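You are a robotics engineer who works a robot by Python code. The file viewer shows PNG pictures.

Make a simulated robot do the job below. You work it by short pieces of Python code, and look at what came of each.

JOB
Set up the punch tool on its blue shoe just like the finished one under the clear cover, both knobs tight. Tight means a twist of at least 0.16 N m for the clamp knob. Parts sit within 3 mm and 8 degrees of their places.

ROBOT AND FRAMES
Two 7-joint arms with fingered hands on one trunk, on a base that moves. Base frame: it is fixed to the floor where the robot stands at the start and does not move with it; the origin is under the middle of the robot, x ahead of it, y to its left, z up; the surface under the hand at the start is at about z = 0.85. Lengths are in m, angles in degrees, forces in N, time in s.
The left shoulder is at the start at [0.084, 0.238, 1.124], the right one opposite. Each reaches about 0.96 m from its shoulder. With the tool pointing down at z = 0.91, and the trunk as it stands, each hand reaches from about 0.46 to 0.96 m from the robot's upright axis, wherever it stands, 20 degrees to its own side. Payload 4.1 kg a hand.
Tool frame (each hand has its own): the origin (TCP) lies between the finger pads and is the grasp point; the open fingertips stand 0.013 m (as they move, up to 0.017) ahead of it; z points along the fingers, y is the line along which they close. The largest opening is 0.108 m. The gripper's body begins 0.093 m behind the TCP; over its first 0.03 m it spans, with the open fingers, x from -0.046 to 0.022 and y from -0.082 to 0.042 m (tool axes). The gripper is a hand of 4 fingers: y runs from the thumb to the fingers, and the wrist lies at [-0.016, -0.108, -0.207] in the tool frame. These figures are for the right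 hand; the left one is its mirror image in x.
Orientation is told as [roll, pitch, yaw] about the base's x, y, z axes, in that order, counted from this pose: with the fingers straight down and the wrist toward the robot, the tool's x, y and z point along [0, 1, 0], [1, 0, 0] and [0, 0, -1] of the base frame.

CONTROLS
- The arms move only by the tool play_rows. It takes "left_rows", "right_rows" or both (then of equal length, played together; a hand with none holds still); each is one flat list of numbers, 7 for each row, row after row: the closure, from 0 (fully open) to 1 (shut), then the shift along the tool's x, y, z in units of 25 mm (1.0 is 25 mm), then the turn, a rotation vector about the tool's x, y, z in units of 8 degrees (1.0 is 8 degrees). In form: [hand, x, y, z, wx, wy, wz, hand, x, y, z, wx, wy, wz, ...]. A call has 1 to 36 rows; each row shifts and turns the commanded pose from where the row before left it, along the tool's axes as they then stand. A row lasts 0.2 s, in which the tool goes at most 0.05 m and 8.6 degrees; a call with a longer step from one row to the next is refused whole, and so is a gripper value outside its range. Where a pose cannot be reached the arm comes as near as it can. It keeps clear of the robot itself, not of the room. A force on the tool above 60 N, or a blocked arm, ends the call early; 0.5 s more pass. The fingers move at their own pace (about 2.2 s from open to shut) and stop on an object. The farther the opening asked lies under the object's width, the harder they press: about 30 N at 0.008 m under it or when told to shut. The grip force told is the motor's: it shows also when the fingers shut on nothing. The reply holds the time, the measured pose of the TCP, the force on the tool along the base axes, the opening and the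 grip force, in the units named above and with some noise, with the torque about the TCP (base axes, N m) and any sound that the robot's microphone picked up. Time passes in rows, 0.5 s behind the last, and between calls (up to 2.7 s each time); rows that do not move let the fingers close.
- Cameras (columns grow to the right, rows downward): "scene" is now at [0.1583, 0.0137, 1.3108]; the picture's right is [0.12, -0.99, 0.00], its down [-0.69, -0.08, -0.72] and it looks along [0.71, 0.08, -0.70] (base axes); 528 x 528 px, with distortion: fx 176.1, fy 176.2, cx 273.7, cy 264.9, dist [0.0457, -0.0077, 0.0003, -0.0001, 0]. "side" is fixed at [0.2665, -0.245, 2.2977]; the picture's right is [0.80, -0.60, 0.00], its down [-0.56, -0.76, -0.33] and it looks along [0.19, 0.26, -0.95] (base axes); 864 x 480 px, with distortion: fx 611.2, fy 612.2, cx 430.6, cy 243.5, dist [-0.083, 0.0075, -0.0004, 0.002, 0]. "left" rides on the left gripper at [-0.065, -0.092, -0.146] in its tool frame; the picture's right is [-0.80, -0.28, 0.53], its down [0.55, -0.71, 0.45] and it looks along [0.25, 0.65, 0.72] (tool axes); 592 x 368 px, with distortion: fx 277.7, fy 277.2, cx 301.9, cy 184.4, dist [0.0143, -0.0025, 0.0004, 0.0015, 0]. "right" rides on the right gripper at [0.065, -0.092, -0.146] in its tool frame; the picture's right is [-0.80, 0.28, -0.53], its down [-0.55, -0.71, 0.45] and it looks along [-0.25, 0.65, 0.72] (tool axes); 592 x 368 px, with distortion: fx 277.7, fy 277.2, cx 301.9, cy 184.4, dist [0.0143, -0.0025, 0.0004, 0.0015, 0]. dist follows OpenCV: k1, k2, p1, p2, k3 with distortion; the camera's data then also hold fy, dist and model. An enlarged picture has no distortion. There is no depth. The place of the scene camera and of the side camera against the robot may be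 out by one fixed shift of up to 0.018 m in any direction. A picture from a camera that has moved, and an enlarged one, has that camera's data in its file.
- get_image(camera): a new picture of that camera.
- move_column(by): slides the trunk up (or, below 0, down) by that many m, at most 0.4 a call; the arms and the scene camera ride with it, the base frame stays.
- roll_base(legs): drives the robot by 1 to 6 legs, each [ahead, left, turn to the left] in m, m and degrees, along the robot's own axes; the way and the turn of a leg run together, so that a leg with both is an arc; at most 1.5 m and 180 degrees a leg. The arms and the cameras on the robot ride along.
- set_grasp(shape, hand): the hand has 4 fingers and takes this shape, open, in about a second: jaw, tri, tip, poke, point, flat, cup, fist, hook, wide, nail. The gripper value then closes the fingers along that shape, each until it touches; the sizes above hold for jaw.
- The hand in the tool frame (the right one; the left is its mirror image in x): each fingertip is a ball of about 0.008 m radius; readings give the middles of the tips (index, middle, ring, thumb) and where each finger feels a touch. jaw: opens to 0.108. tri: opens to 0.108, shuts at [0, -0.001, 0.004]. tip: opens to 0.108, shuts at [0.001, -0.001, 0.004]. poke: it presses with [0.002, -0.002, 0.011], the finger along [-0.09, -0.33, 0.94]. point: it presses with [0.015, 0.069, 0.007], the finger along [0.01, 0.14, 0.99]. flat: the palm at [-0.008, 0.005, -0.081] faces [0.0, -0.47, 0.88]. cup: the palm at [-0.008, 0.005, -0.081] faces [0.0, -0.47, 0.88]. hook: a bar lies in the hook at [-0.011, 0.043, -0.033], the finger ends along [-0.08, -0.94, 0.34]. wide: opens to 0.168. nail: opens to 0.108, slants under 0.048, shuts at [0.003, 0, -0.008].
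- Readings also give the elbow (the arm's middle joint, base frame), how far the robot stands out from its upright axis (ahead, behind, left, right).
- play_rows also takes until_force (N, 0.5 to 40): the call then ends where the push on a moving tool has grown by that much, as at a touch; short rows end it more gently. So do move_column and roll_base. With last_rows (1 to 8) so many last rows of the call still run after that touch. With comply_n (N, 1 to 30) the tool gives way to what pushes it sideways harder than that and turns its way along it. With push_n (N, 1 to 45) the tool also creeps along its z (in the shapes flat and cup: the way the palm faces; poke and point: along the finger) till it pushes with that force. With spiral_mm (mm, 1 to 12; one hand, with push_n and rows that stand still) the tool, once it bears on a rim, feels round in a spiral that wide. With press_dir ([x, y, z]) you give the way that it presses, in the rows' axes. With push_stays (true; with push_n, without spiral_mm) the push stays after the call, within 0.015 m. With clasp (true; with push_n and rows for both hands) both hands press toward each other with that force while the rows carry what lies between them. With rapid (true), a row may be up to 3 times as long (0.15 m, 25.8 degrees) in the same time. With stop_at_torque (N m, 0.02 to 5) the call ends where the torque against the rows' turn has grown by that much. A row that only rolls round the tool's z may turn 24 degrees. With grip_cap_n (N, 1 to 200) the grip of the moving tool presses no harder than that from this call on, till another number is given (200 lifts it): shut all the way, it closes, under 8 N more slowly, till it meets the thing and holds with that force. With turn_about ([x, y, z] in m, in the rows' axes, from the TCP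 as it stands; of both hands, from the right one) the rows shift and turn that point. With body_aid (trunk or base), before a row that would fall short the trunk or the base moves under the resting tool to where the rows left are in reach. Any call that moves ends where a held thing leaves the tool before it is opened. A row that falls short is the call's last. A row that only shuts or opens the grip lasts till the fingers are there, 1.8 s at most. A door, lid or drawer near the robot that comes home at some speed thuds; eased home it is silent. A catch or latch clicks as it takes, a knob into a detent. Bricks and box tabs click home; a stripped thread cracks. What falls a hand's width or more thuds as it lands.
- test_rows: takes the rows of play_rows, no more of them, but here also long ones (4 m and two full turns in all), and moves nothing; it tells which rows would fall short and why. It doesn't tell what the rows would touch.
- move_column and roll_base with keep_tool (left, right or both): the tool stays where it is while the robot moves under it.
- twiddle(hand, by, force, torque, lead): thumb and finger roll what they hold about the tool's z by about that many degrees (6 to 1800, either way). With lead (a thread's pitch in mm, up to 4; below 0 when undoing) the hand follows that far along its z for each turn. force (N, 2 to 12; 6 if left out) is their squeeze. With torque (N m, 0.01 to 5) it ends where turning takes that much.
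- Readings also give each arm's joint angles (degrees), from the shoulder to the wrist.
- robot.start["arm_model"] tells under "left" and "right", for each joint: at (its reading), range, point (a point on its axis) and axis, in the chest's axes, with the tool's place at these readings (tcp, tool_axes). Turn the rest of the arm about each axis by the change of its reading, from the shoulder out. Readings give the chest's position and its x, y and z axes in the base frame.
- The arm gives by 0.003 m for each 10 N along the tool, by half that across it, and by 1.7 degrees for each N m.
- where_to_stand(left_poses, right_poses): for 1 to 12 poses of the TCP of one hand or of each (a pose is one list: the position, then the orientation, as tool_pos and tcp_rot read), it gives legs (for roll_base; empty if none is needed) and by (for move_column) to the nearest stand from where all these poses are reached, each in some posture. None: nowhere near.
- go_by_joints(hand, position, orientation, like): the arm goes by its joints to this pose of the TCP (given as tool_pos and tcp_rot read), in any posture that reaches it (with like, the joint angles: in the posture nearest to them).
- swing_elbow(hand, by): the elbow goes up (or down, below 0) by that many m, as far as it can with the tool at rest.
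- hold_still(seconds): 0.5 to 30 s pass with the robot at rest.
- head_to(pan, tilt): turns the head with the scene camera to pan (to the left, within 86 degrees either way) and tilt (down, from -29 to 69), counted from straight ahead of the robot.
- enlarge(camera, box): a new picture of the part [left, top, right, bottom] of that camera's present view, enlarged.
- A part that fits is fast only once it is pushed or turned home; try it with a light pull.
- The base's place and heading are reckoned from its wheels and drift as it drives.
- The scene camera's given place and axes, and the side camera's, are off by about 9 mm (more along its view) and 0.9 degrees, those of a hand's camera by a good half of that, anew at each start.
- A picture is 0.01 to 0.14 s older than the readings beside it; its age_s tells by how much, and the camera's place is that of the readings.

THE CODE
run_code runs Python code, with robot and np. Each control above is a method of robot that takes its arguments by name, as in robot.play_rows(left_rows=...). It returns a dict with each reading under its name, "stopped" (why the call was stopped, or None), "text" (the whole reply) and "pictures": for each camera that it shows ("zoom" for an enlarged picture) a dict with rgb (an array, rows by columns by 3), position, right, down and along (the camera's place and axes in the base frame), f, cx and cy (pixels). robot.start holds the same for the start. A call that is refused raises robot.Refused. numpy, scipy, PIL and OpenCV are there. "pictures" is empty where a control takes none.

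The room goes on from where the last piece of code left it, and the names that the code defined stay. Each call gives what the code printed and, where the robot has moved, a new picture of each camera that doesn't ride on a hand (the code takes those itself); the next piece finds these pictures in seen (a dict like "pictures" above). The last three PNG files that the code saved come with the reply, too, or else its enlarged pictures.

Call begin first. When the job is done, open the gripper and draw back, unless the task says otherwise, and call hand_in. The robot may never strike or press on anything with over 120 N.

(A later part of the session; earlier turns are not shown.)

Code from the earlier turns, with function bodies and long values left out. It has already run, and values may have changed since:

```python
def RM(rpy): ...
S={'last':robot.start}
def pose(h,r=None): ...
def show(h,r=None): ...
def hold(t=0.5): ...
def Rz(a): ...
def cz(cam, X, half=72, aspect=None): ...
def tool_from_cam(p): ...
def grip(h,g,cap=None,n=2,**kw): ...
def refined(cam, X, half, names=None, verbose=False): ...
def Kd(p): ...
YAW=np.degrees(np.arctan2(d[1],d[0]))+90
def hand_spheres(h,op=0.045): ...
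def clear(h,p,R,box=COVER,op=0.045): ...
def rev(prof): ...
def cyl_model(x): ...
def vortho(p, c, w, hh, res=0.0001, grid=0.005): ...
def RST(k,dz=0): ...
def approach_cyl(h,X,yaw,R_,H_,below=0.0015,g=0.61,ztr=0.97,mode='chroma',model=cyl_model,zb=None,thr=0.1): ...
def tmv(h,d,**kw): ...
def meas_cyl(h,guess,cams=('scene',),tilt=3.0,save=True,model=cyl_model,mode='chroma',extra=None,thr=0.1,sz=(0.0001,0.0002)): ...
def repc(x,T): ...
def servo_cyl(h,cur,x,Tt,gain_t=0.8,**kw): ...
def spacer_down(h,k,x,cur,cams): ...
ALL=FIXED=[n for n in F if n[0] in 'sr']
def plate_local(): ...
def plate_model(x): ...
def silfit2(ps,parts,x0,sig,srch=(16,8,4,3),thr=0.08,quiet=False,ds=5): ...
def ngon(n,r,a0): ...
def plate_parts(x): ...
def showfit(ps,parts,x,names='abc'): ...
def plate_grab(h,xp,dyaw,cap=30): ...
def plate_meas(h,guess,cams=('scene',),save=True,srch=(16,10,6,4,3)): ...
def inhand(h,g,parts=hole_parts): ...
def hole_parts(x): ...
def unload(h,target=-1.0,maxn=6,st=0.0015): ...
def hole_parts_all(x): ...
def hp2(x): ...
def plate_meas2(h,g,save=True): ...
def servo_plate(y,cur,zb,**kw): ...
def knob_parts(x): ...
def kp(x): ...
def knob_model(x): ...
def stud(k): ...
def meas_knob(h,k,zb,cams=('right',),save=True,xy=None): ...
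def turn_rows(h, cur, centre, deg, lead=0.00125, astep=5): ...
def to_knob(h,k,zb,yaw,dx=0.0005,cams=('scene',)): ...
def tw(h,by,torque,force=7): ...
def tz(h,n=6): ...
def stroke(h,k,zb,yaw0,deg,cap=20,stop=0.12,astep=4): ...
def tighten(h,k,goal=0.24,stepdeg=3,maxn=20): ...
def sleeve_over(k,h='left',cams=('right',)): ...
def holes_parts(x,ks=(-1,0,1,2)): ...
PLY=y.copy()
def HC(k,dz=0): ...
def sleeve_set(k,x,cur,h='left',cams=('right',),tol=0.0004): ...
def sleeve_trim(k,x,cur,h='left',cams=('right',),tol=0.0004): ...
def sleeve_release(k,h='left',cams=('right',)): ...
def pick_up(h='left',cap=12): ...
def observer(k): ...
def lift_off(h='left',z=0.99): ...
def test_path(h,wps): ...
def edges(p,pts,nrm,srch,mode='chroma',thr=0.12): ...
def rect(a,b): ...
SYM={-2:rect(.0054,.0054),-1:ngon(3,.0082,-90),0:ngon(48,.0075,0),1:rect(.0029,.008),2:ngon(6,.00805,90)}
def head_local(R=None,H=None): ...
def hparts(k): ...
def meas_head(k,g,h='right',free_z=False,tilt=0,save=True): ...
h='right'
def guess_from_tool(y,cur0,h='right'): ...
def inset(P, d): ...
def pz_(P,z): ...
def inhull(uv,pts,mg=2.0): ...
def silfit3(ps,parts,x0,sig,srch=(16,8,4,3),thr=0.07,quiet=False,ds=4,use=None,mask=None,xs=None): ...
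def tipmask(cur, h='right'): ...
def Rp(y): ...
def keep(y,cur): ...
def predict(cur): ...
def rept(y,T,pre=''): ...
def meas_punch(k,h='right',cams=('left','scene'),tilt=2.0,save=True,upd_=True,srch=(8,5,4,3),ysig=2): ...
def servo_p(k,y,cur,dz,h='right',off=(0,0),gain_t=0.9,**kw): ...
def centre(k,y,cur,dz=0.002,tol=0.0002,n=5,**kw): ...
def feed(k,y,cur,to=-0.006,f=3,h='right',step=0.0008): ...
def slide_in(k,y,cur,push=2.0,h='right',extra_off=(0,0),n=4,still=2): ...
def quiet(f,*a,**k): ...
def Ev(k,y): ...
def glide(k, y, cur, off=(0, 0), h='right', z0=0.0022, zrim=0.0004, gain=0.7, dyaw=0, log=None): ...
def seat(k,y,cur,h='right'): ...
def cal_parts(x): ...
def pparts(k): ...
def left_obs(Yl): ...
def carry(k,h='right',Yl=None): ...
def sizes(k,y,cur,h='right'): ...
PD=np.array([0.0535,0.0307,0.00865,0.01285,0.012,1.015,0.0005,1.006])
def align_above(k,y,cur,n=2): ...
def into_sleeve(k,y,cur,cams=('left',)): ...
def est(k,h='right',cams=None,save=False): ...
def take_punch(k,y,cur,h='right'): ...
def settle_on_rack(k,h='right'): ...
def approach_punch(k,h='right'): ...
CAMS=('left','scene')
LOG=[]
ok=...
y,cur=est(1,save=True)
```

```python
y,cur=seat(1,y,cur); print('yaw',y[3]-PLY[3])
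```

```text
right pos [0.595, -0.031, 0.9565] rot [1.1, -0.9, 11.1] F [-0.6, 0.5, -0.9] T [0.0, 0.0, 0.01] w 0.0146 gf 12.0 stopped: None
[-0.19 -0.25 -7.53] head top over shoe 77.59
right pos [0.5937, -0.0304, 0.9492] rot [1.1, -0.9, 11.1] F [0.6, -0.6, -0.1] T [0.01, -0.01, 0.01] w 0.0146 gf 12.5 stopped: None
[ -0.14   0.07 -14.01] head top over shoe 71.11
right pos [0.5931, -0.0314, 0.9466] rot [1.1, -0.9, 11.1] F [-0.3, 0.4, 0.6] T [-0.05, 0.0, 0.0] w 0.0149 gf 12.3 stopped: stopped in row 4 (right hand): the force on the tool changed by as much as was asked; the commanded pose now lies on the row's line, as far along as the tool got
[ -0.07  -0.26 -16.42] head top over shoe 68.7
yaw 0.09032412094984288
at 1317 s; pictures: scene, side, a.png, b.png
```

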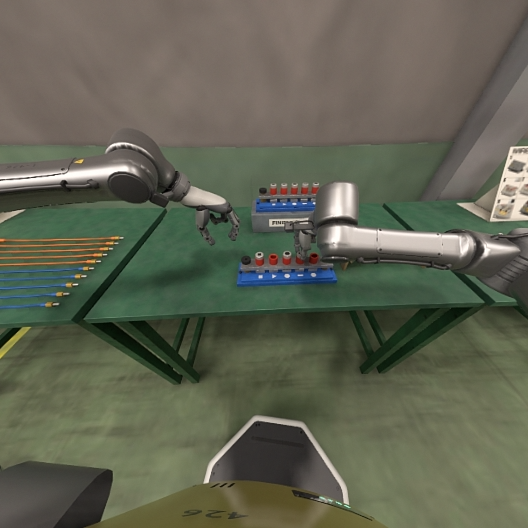

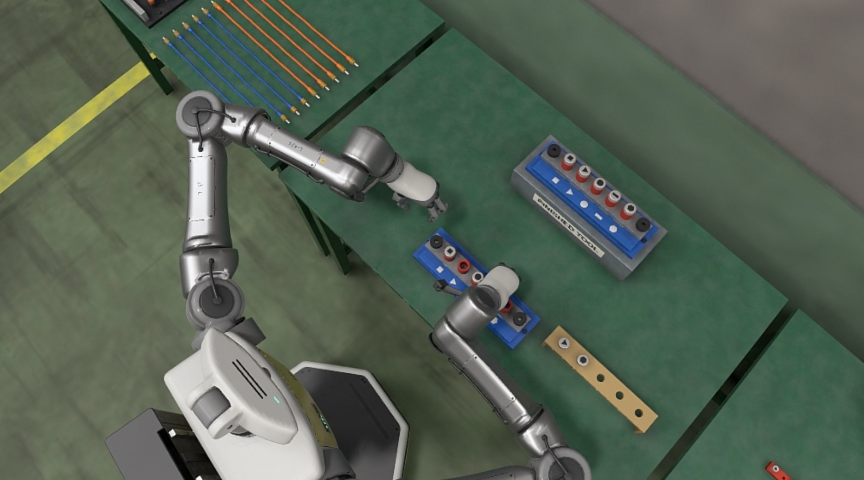

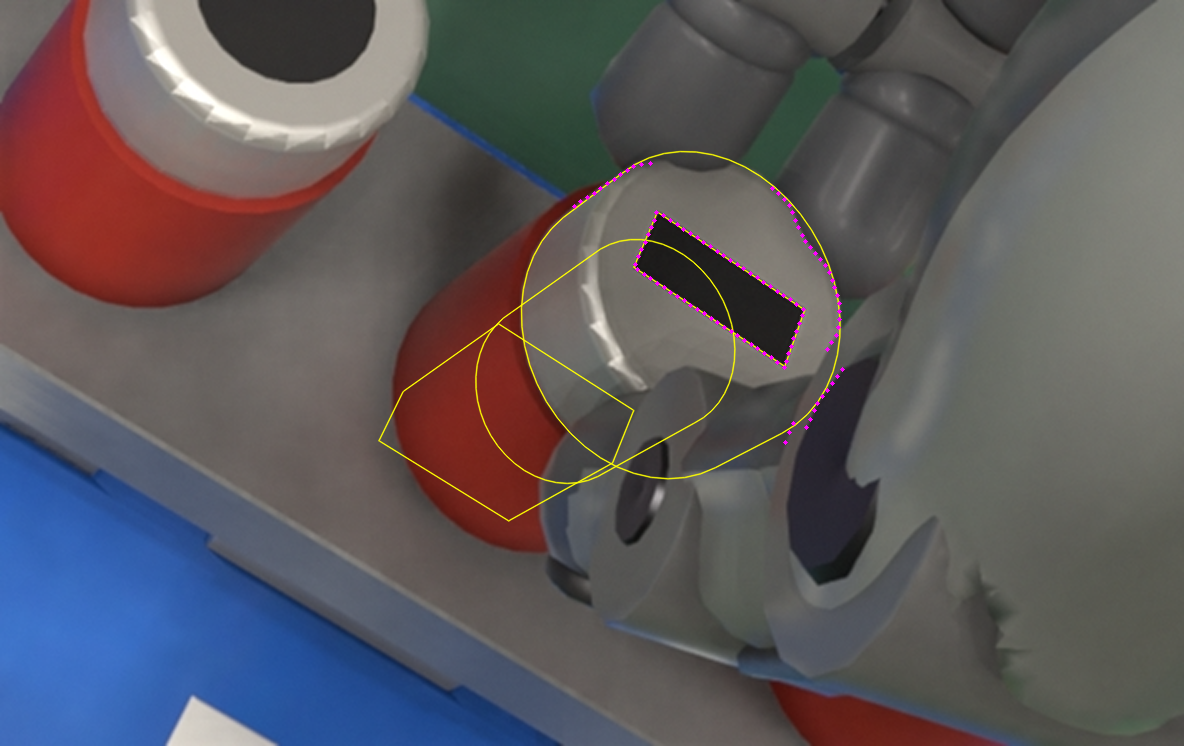

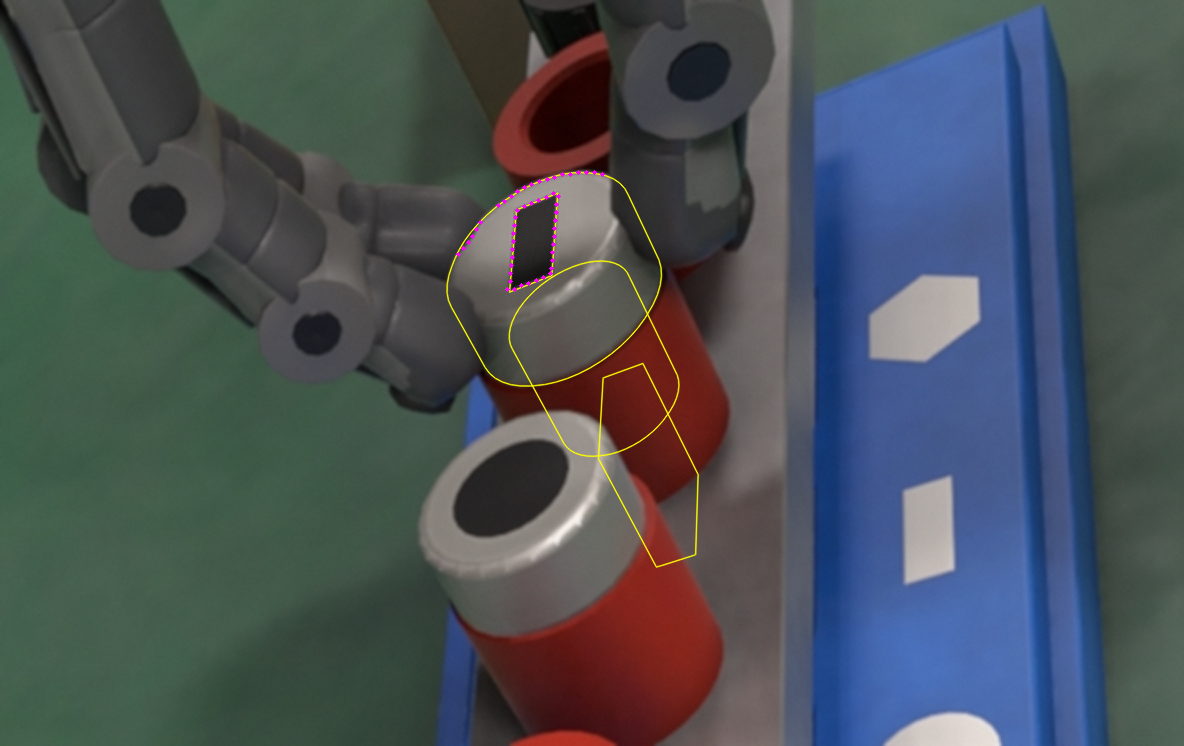

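```python
grip(h,0.66,n=3); show(h)
lift_off('right',z=1.0)
Rg=Rz(YAW)@RM([0,-0.5,0])
y,cur=approach_punch(2)
y1,cur1=take_punch(2,y,cur)
```

```text
right pos [0.5932, -0.0315, 0.9464] rot [1.1, -0.9, 11.1] F [0.2, -0.2, 0.2] T [0.01, 0.0, -0.01] w 0.038 gf 0.1 stopped: None
fit n [197] inl 187 med 0.29
top in tool [ 0.6  -0.71 25.89] yaw 0.06 tilt [0. 0.]
fit n [205] inl 201 med 0.28
top in tool [ 0.16 -1.86 13.5 ] yaw -0.01 tilt [0. 0.]
None
fit n [201] inl 190 med 0.26
top in tool [-1.32 -1.33  6.3 ] yaw -0.13 tilt [0. 0.]
True
right pos [0.6628, -0.2727, 0.923] rot [0.1, -0.7, 8.5] F [0.0, -0.1, 0.5] T [0.0, 0.01, 0.01] w 0.0302 gf 0.1 stopped: stopped in row 8 (right hand): the force on the tool changed by as much as was asked; the commanded pose now lies on the row's line, as far along as the tool got
None
fit n [199] inl 194 med 0.21
top in tool [-0.59 -2.07  2.27] yaw -0.08 tilt [0. 0.]
right pos [0.6615, -0.2723, 0.923] rot [0.0, -0.3, 8.5] F [-1.0, -0.1, 3.1] T [-0.01, 0.05, -0.04] w 0.0303 gf 0.0 stopped: None
[[0.0126, 0.0237, 0.0127], [-0.0143, 0.0207, 0.0132], None, [-0.0054, -0.026, 0.0123]]
fit n [196] inl 193 med 0.22
top in tool [-0.45 -1.67  1.57] yaw -0.13 tilt [0. 0.]
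right pos [0.6623, -0.2728, 0.9234] rot [0.0, -0.3, 8.5] F [0.0, 0.4, 3.2] T [0.0, 0.04, 0.03] w 0.0174 gf 12.1 stopped: None
[[0.0074, 0.0098, 0.0058], [-0.0069, 0.0094, 0.0038], None, [-0.0001, -0.0157, 0.0048]]
[-0.04, 0.11, -1.28] [[0.0067, 0.0083, 0.0048], [-0.0065, 0.0092, 0.0029], None, [0.0001, -0.0159, 0.0033]] 0.0175 12.3
fit n [160] inl 150 med 0.24
top in tool [ 0.85 -2.97  0.91] yaw -1.33 tilt [-0.33  0.84]
None
right pos [0.6627, -0.2735, 0.9796] rot [0.0, -0.3, 8.5] F [0.1, 0.4, -1.5] T [-0.02, 0.0, 0.01] w 0.0174 gf 12.4 stopped: None
[0.11, -0.13, -1.17] [[0.0081, 0.0094, 0.0035], [-0.006, 0.0091, 0.0025], None, [-0.0002, -0.0151, 0.0023]]
at 1343 s; pictures: scene, side, a.png, b.png
```

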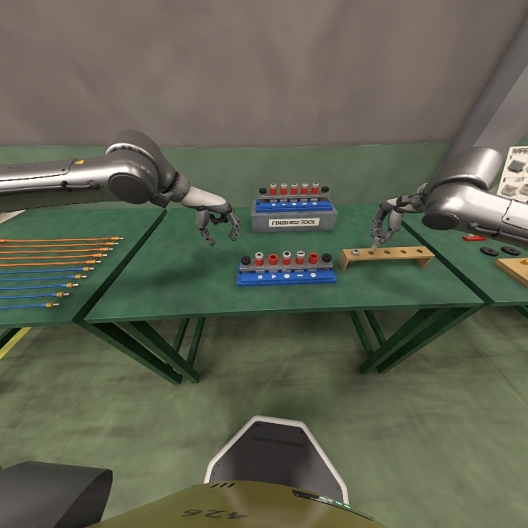

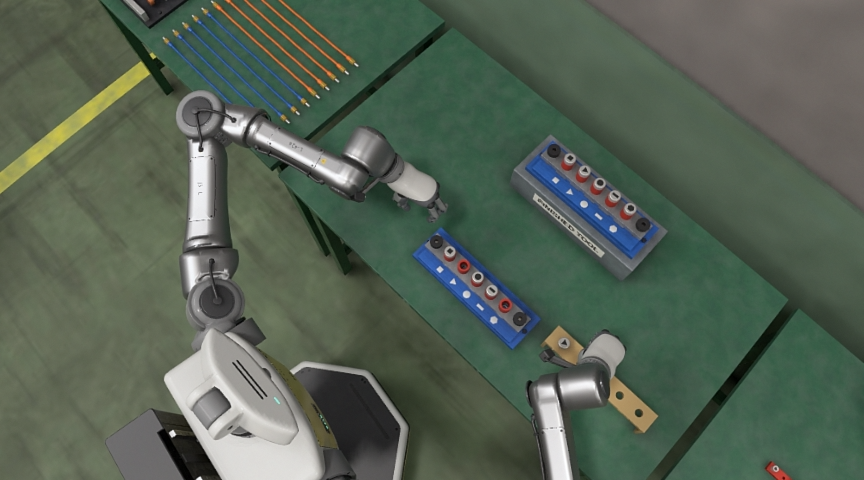

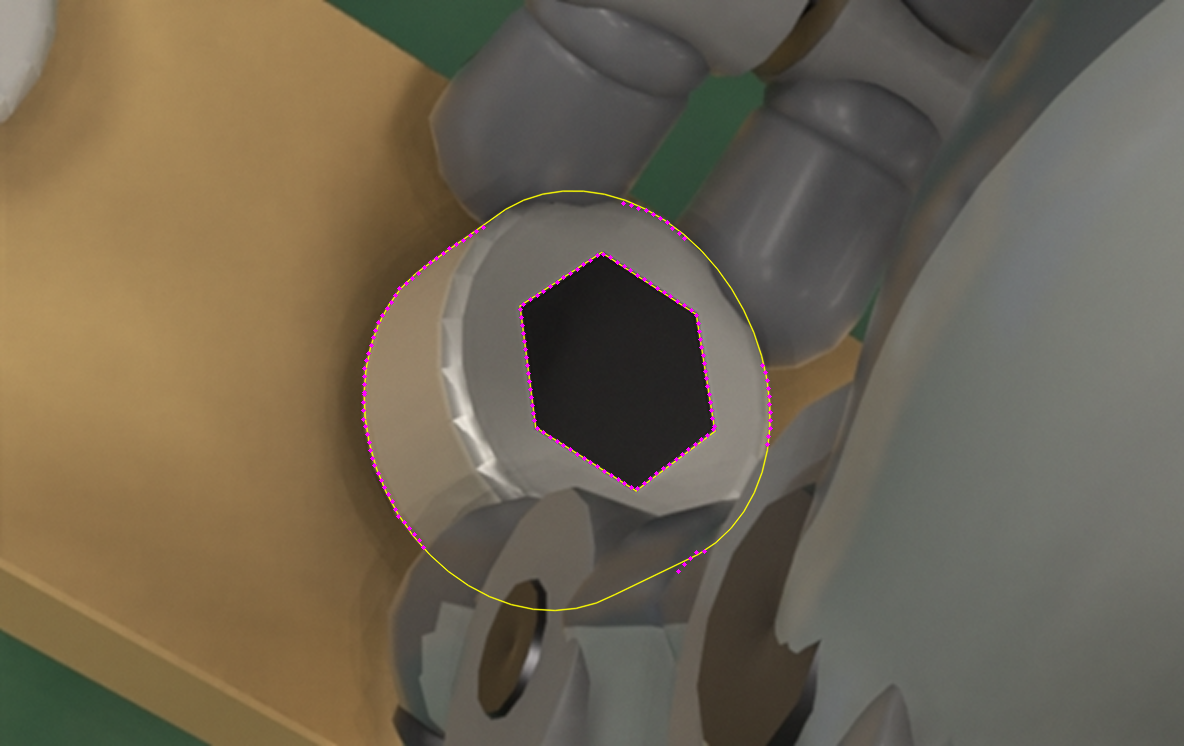

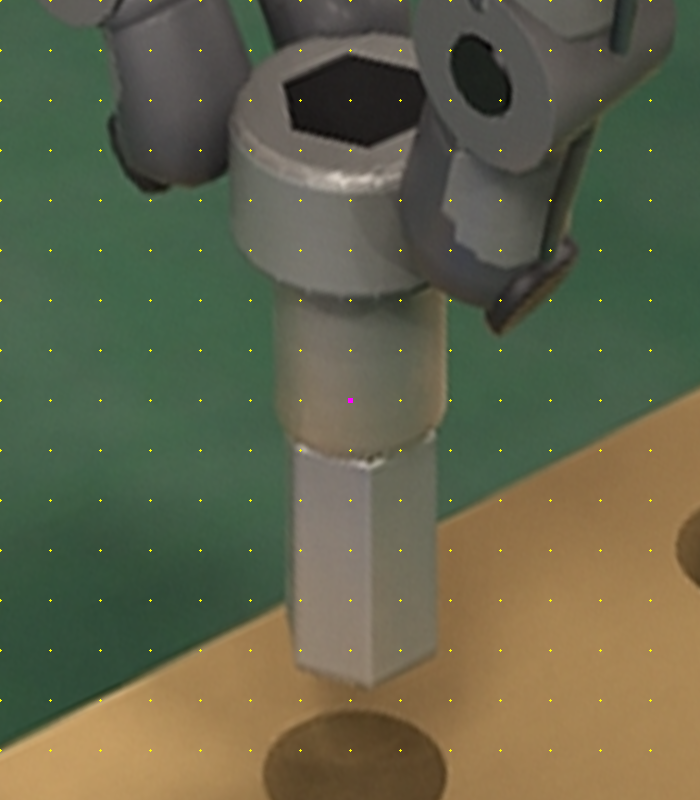

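```python
y,cur=carry(2,Yl=0.15); y2=sizes(2,y,cur)
y,cur=align_above(2,y,cur)
```

```text
right pos [0.6027, -0.0751, 1.0029] rot [-0.1, -0.4, 8.5] F [0.4, 0.6, -1.1] T [-0.01, 0.03, -0.02] w 0.0173 gf 12.2 stopped: None
[[0.008, 0.0087, 0.0041], [-0.0063, 0.0083, 0.0024], None, [0.0004, -0.0151, 0.0029]]
fit n [156, 146, 95] inl 348 med 0.37
pred tip err [ 0.09 -1.65 42.04] yaw -1.42 tilt [-0.07 -0.2 ]
meas tip err [ 0.88 -2.69 40.45] yaw -1.18 tilt [-0.72  0.01]
fit n [156, 148, 95] inl 352 med 0.37
pred tip err [ 0.88 -2.69 40.45] yaw -1.18 tilt [-0.72  0.01]
meas tip err [ 0.89 -2.68 40.45] yaw -1.2 tilt [-0.71 -0.  ]
fit n [155, 148, 94] inl 353 med 0.36
free tip err [ 0.85 -2.61 40.56] yaw -1.23 tilt [-0.64  0.03]
[  53.1957   31.0958    8.5269   12.85     12.     1011.3093    0.5    1006.    ]
fit n [44, 50, 41] inl 121 med 0.29
profile only tip err [ 0.91 -2.75 40.41] yaw -3.75 tilt [-0.64  0.03]
fit n [157, 145, 93] inl 371 med 0.19
pred tip err [ 0.18 -0.21 30.83] yaw -0.35 tilt [-0.13  0.07]
meas tip err [ 0.15 -0.06 31.05] yaw -0.22 tilt [-0.09  0.  ]
fit n [155, 143, 95] inl 338 med 0.28
pred tip err [ 0.16 -0.56 27.99] yaw 0.23 tilt [-0.27  0.07]
meas tip err [ 0.22 -0.58 27.93] yaw 0.29 tilt [-0.24  0.03]
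in-hand spread [0.02 0.05 0.07]
at 1352 s; pictures: scene, side, a.png, b.png, c.png
```

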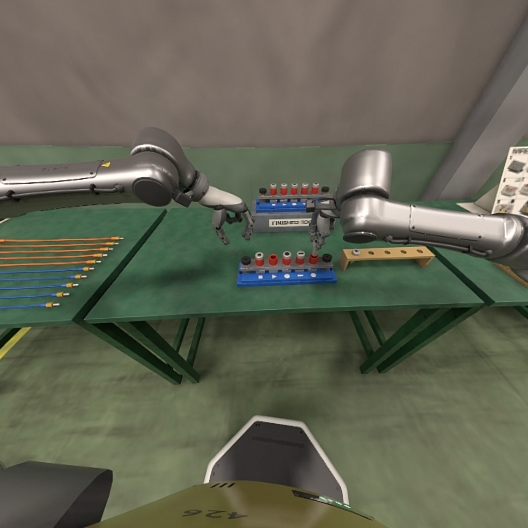

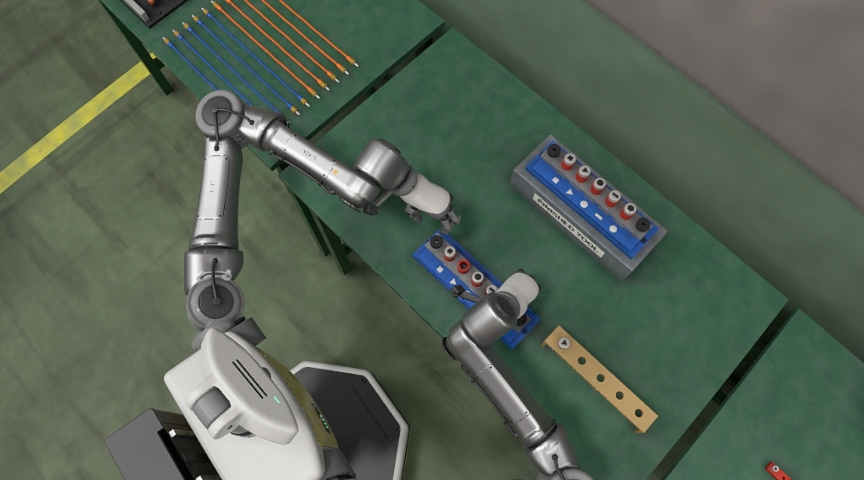

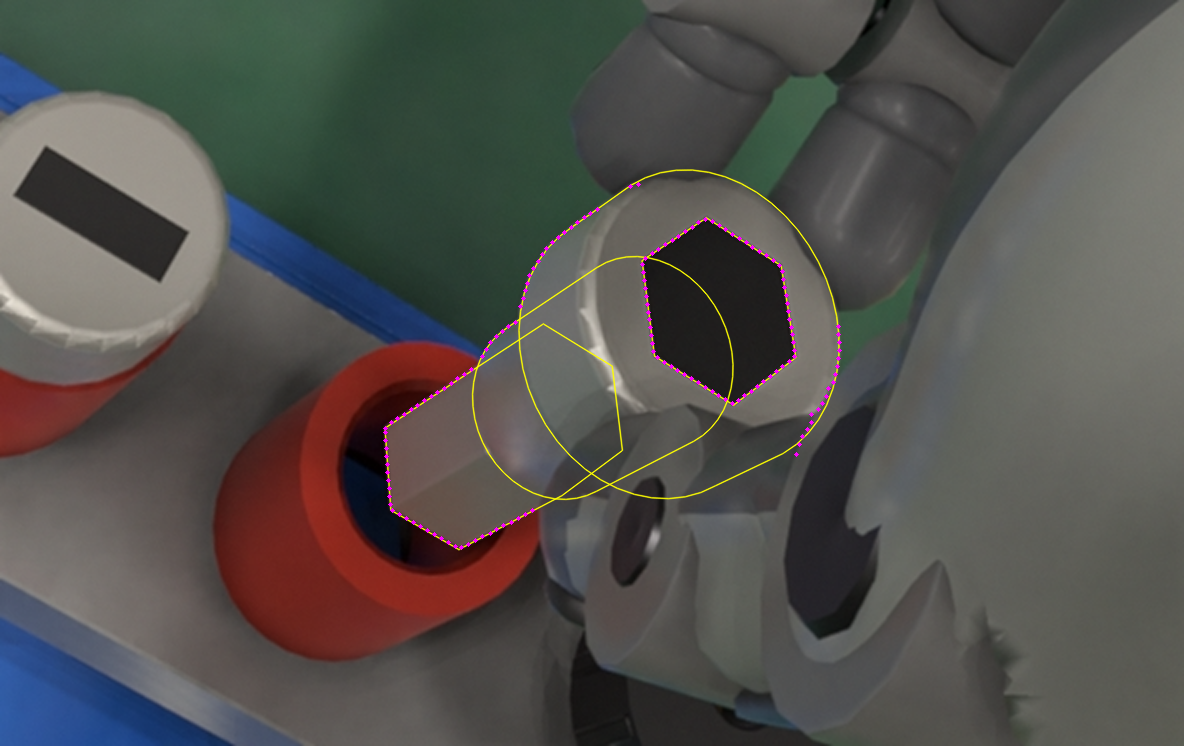

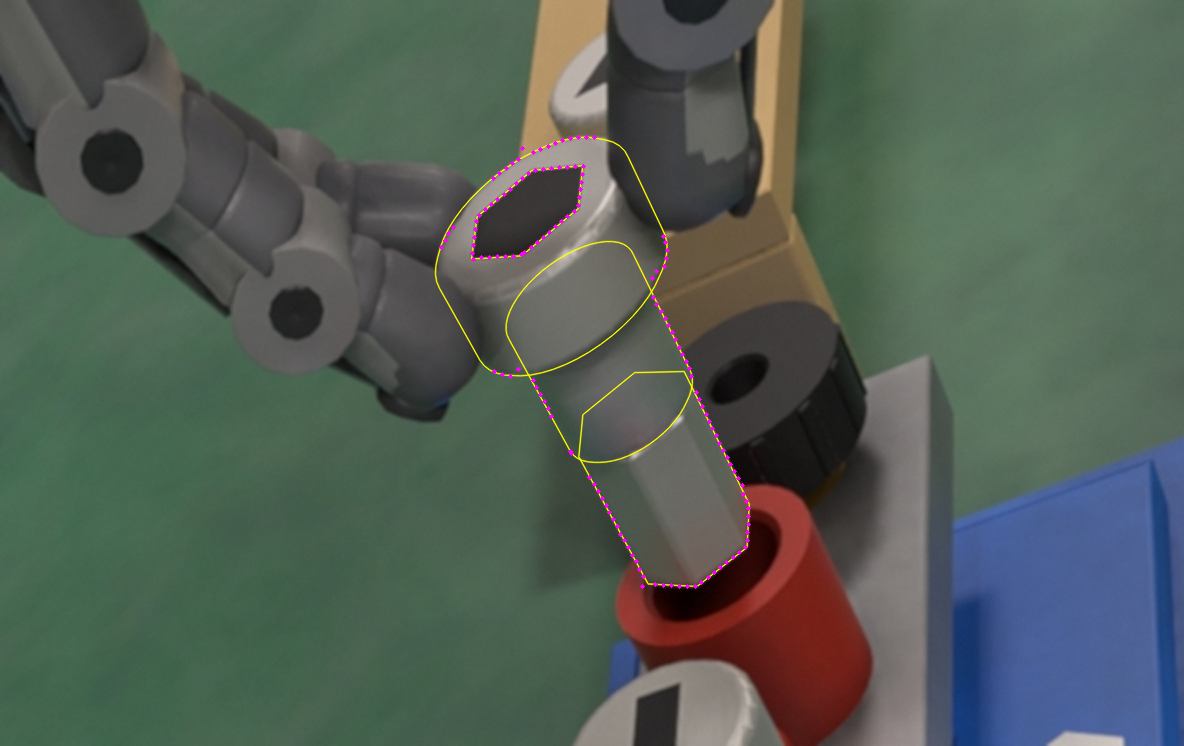

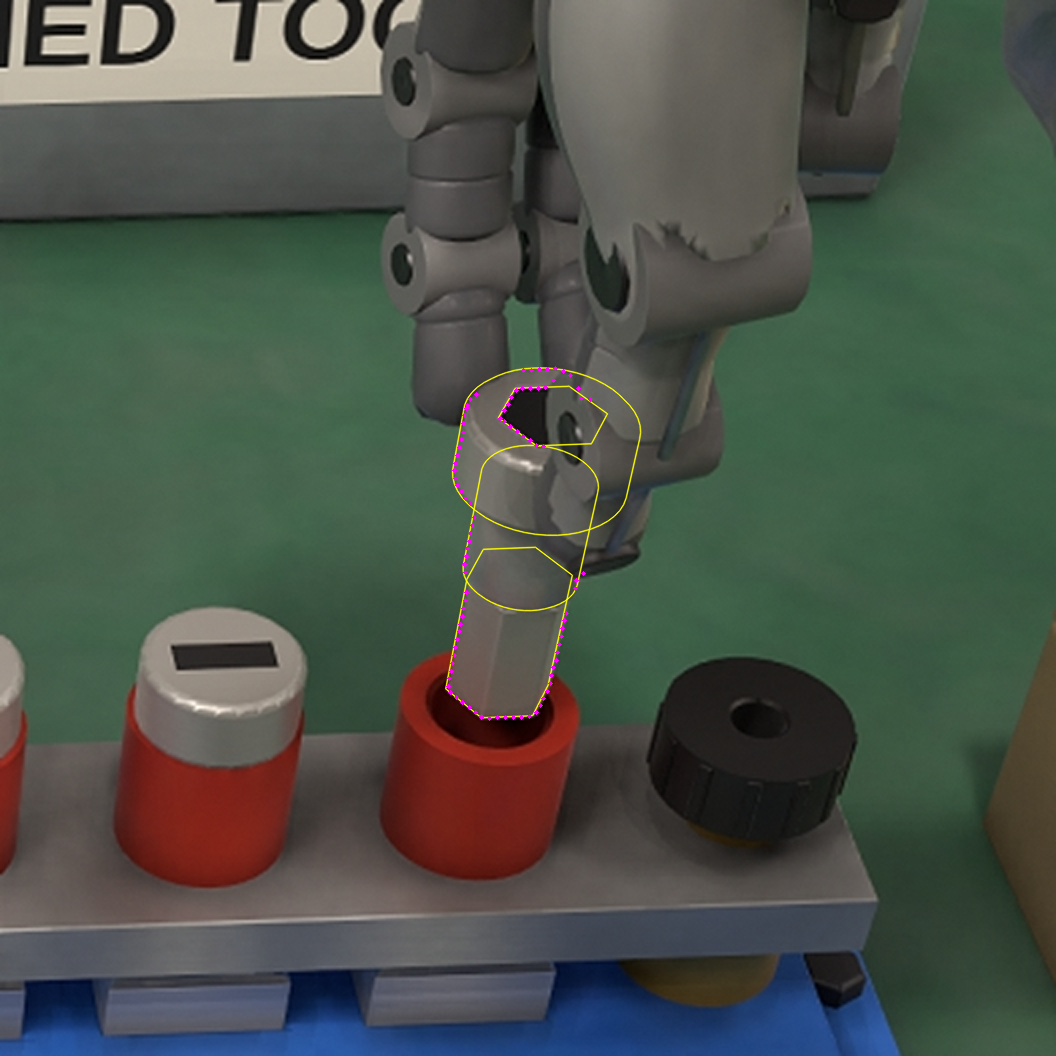

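```python
y,cur=into_sleeve(2,y,cur,cams=CAMS)
LOG=[]
for off in [(0,0),(-0.3,-0.3),(0.3,0.1),(-0.2,0.35)]:
    ok,y,cur=glide(2,y,cur,off,log=LOG,gain=0.6)
    if ok: break
show(h); y,cur=est(2,save=True); print(ok,Ev(2,y),y[3]-PLY[3])
if ok: y,cur=seat(2,y,cur); print('yaw',y[3]-PLY[3])
```

```text
[-0.16  2.02 17.65] yaw 0.37 [ 0.06 -0.14]
[-1.45 -0.74  8.44] yaw -0.03 [ 0.09 -0.04]
[ 0.86 -0.67  3.5 ] yaw -0.12 [ 0.09 -0.04]
rim (0, 0) F 0.3 yaw 0.09 [[-0.49, -0.18, 1.4], [-0.29, -0.71, 0.66], [0.31, -0.11, 0.43]]
IN [[0.09, -0.26, 1.44], [0.08, -0.27, 1.43], [-0.38, 0.56, 0.3], [-0.13, 0.06, 0.18], [-0.13, 0.02, 0.19], [-0.11, 0.02, 0.17], [-0.13, 0.04, 0.18], [0.15, -0.62, -1.37]]
right pos [0.6022, -0.074, 0.9606] rot [0.7, -0.6, 8.9] F [-0.7, 0.1, -0.4] T [0.0, -0.02, -0.03] w 0.0171 gf 11.8 stopped: None
True [ 0.1474 -0.6219 -1.3653] -1.0217161230842038
right pos [0.6021, -0.0739, 0.9535] rot [0.7, -0.5, 8.9] F [-0.7, 0.6, -0.9] T [0.02, 0.0, -0.02] w 0.0171 gf 12.5 stopped: None
[ 0.26 -0.94 -8.23] head top over shoe 76.9
right pos [0.6008, -0.0744, 0.9491] rot [0.7, -0.6, 8.9] F [0.5, -0.3, -1.5] T [0.01, 0.0, 0.0] w 0.017 gf 11.8 stopped: None
[ -0.33  -0.47 -13.38] head top over shoe 71.75
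right pos [0.602, -0.0727, 0.9456] rot [0.7, -0.6, 8.8] F [-0.2, -0.2, 0.2] T [0.02, -0.03, 0.0] w 0.0177 gf 12.3 stopped: stopped in row 4 (right hand): the force on the tool changed by as much as was asked; the commanded pose now lies on the row's line, as far along as the tool got
[ -0.25   0.03 -16.25] head top over shoe 68.87
yaw -0.6371994512887884
at 1376 s; pictures: scene, side, c.png, a.png, b.png
```

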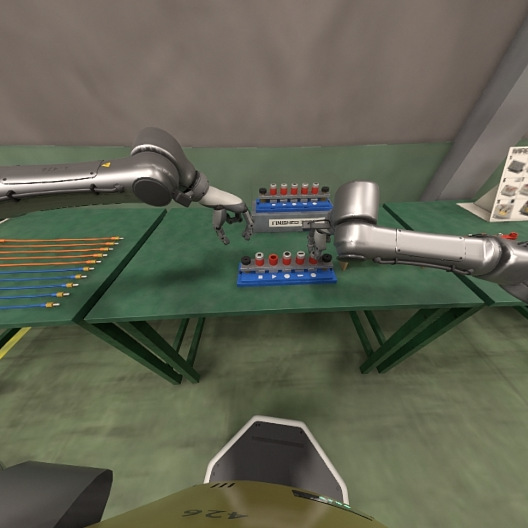

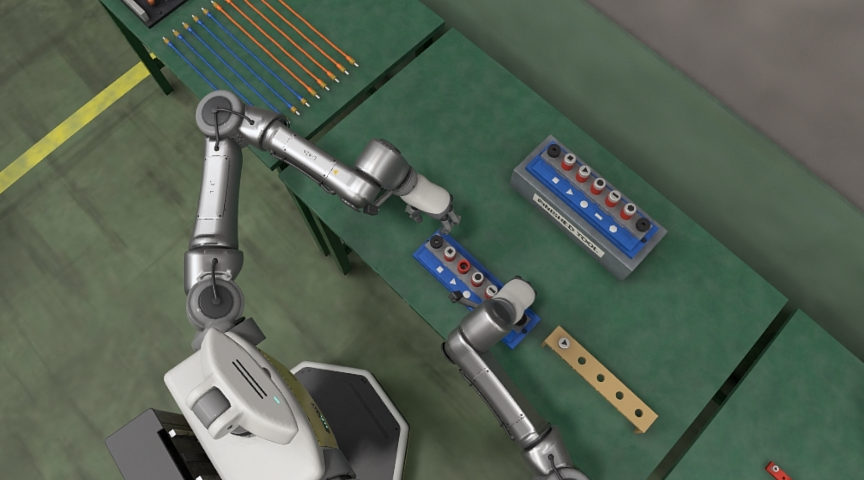

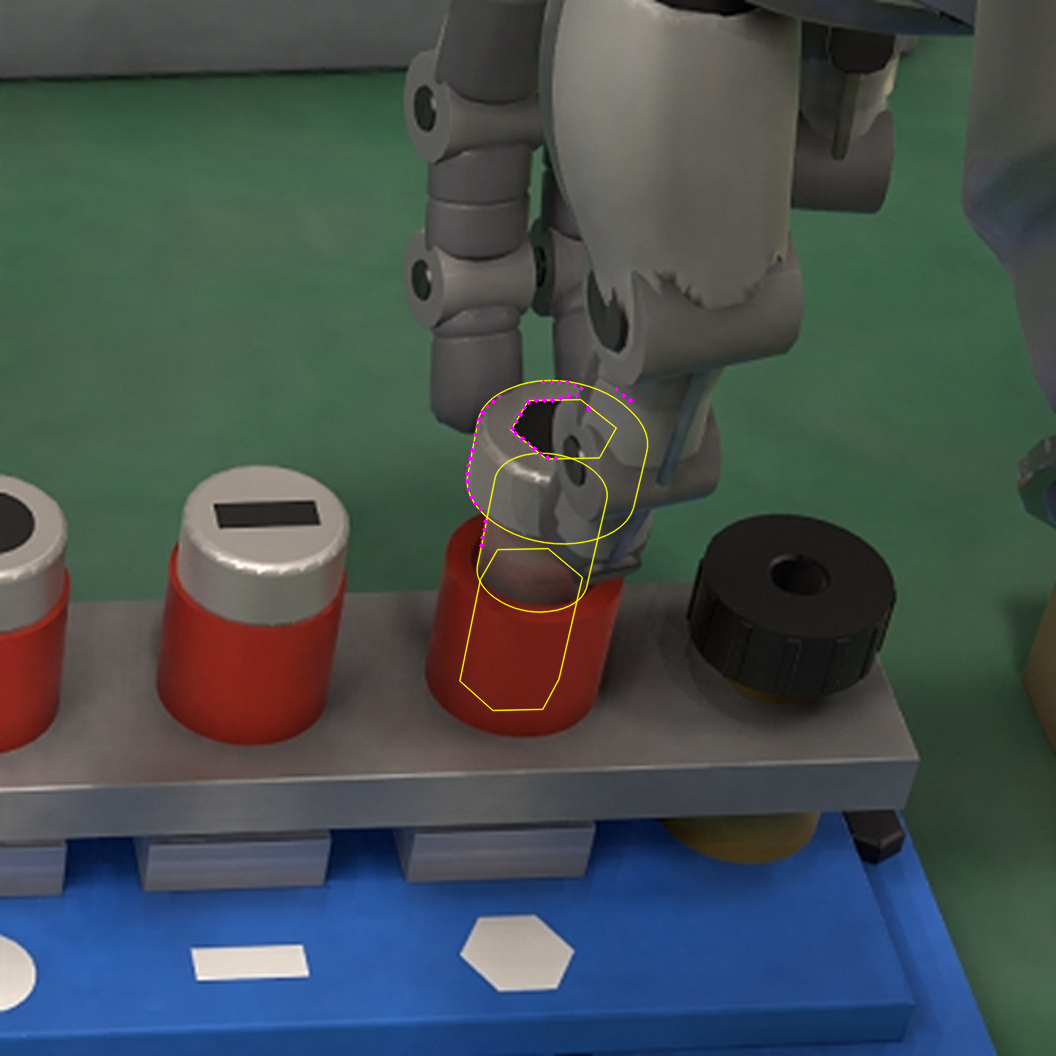

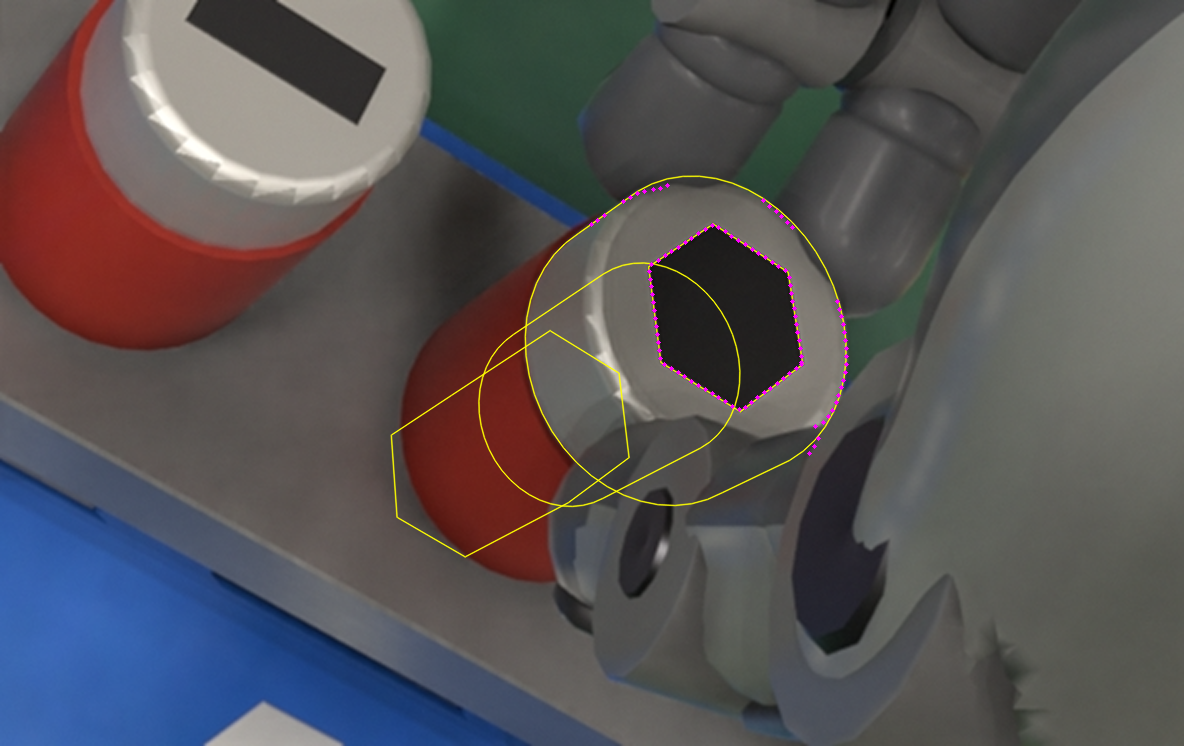

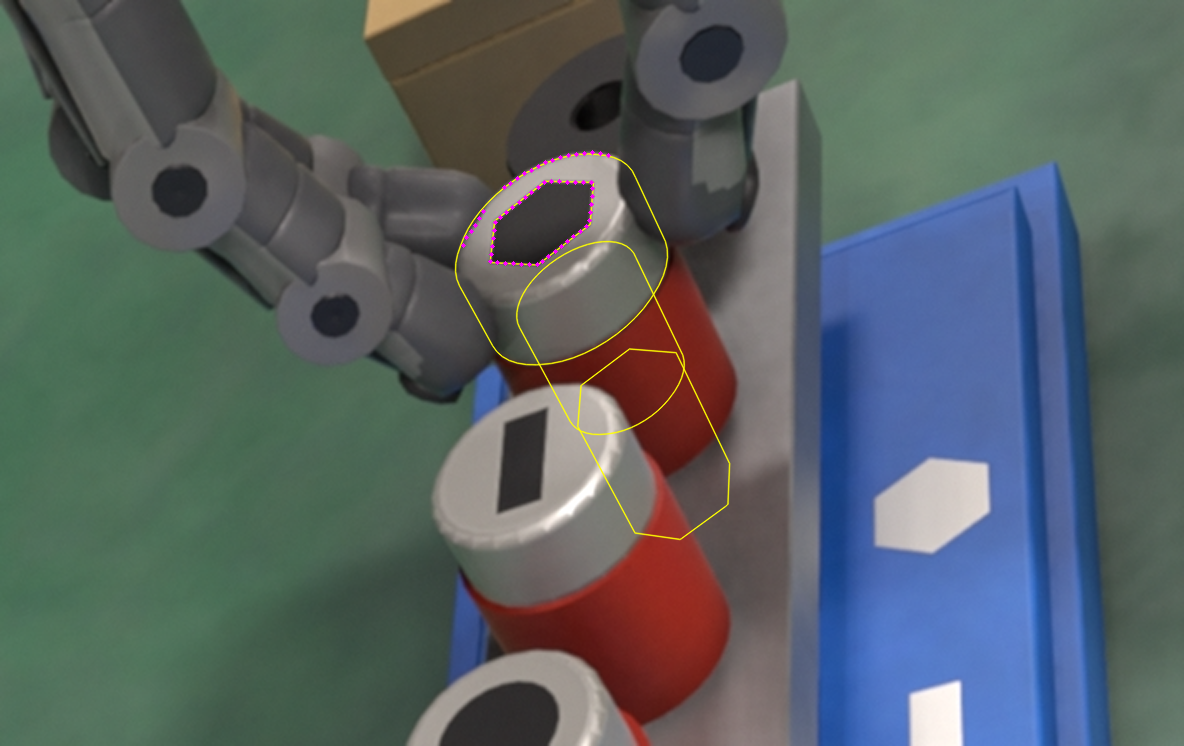

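```python
grip(h,0.66,n=3); show(h)
lift_off('right',z=1.0)
left_obs(0.255)
y,cur=approach_punch(-1)
y1,cur1=take_punch(-1,y,cur)
```

```text
right pos [0.6019, -0.0725, 0.9456] rot [0.7, -0.6, 8.9] F [-0.2, 0.6, -0.7] T [-0.03, 0.0, -0.02] w 0.0383 gf 0.1 stopped: None
fit n [190] inl 177 med 0.27
top in tool [ 0.56  0.26 26.74] yaw 0.05 tilt [0. 0.]
fit n [198] inl 195 med 0.27
top in tool [ 0.14 -1.6  13.9 ] yaw -0.03 tilt [0. 0.]
None
fit n [192] inl 189 med 0.27
top in tool [-0.04 -1.66  6.49] yaw -0.45 tilt [0. 0.]
True
right pos [0.6528, -0.2171, 0.9227] rot [0.0, -0.7, 8.6] F [-0.8, -0.4, 0.2] T [-0.02, 0.0, 0.01] w 0.0297 gf 0.0 stopped: stopped in row 9 (right hand): the force on the tool changed by as much as was asked; the commanded pose now lies on the row's line, as far along as the tool got
[None, None, None, [-0.0042, -0.0283, 0.0127]]
fit n [192] inl 183 med 0.27
top in tool [-0.37 -1.13  1.99] yaw -0.47 tilt [0. 0.]
right pos [0.6533, -0.2174, 0.9226] rot [0.0, -0.5, 8.5] F [-2.1, -0.6, 1.6] T [-0.03, 0.06, 0.02] w 0.0308 gf 0.2 stopped: None
[None, None, None, [-0.0014, -0.0269, 0.013]]
fit n [202] inl 190 med 0.27
top in tool [-0.02 -1.6   1.87] yaw -0.56 tilt [0. 0.]
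right pos [0.6549, -0.2186, 0.9246] rot [0.0, -0.4, 8.5] F [-2.7, -1.1, 3.0] T [-0.05, 0.14, 0.01] w 0.0216 gf 4.5 stopped: None
[None, [-0.0056, 0.0091, 0.0026], None, [0.001, -0.0248, 0.0116]]
[0.26, 0.06, -1.14] [[0.0063, 0.0093, 0.0052], [-0.0072, 0.0091, 0.0046], None, [0.0005, -0.0137, 0.0042]] 0.0187 8.7
fit n [160] inl 149 med 0.26
top in tool [ 1.59 -2.3   2.63] yaw -4.1 tilt [-5.77  3.38]
None
right pos [0.6546, -0.218, 0.9783] rot [0.0, -0.7, 8.5] F [-0.7, 0.0, -0.7] T [0.04, -0.01, -0.01] w 0.0182 gf 12.2 stopped: None
[-0.08, 0.2, -0.84] [[0.0066, 0.0098, 0.0045], [-0.0068, 0.0082, 0.0037], None, [0.0001, -0.0147, 0.0032]]
at 1406 s; pictures: scene, side, a.png, b.png
```

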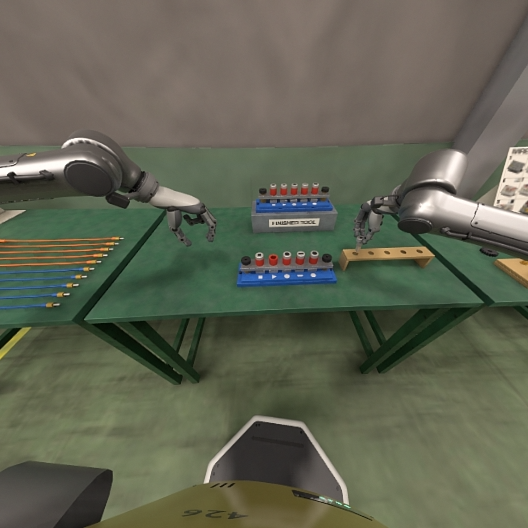

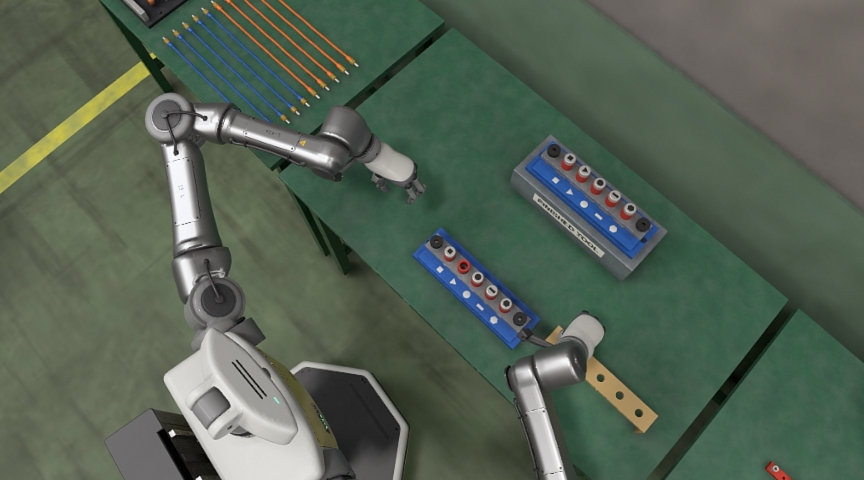

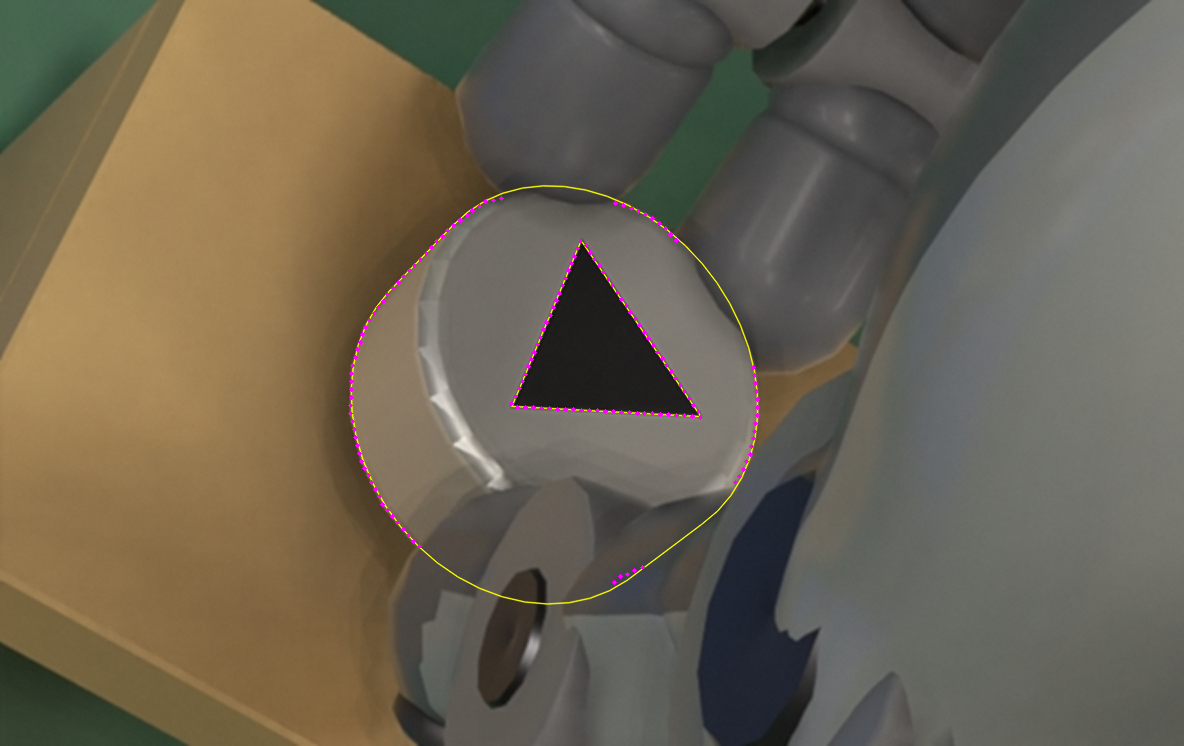

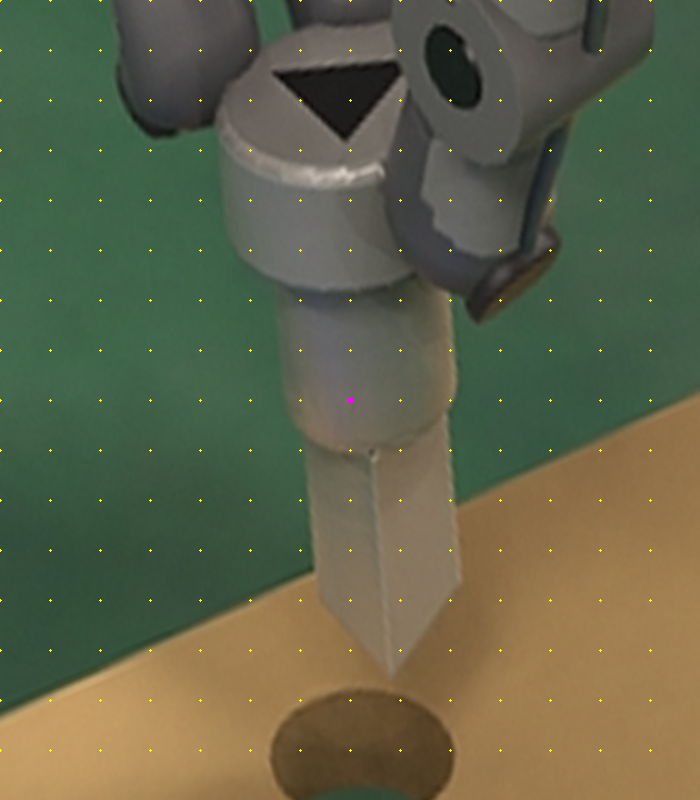

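```python
def meas_free(k,g=None,h='right',cams=('scene',),save=True,srch=(16,10,6,4,3)):
    c=pose(h); Xd=c[0]-[0,0,0.027]
    ps=[cz(h,Xd,76)]+[refined(cm,Xd,26,ALL) for cm in cams]
    cur=tool_from_cam(ps[0]); g=predict(cur) if g is None else g
    y=silfit3(ps,pparts(k),g,[.003,.003,.002,4,4,4]+[0]*8,srch=srch,mask=tipmask(cur,h))
    top=y[:3]+Rp(y)@[0,0,PD[0]]
    print('top in tool',(cur[1].T@(top-cur[0])*1000).round(2),'tip in tool',(cur[1].T@(y[:3]-cur[0])*1000).round(2),'yaw',round(y[3]-YAW,2),'tilt',y[4:6].round(2))
    if save: showfit(ps,pparts(k),y)
    keep(y,cur); return y,cur
g=np.r_[y1[:3],y1[3],y1[4],y1[5],PD]; g[:3]=y1[:3]-Rp(g)@[0,0,PD[0]]; keep(g,cur1)
y,cur=meas_free(-1,cams=(),save=False)
hold(6); print(S['last']['right_mean force'],S['last']['right_touch'],S['last']['right_gripper_width'],S['last']['right_gripper_force'])
y,cur=meas_free(-1,cams=())
```

```text
fit n [143] inl 138 med 0.13
top in tool [ 1.87 -2.11  3.39] tip in tool [-1.98 -5.43 56.45] yaw -2.72 tilt [-4.53  2.23]
[-0.02, 0.03, -0.92] [[0.0076, 0.0093, 0.0049], [-0.0067, 0.0079, 0.0047], None, [-0.0003, -0.0142, 0.0039]] 0.0179 11.4
fit n [143] inl 136 med 0.12
top in tool [ 1.99 -2.28  3.68] tip in tool [-3.53 -5.95 56.56] yaw -2.82 tilt [-6.36  2.35]
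at 1412 s; pictures: scene, side, a.png
```

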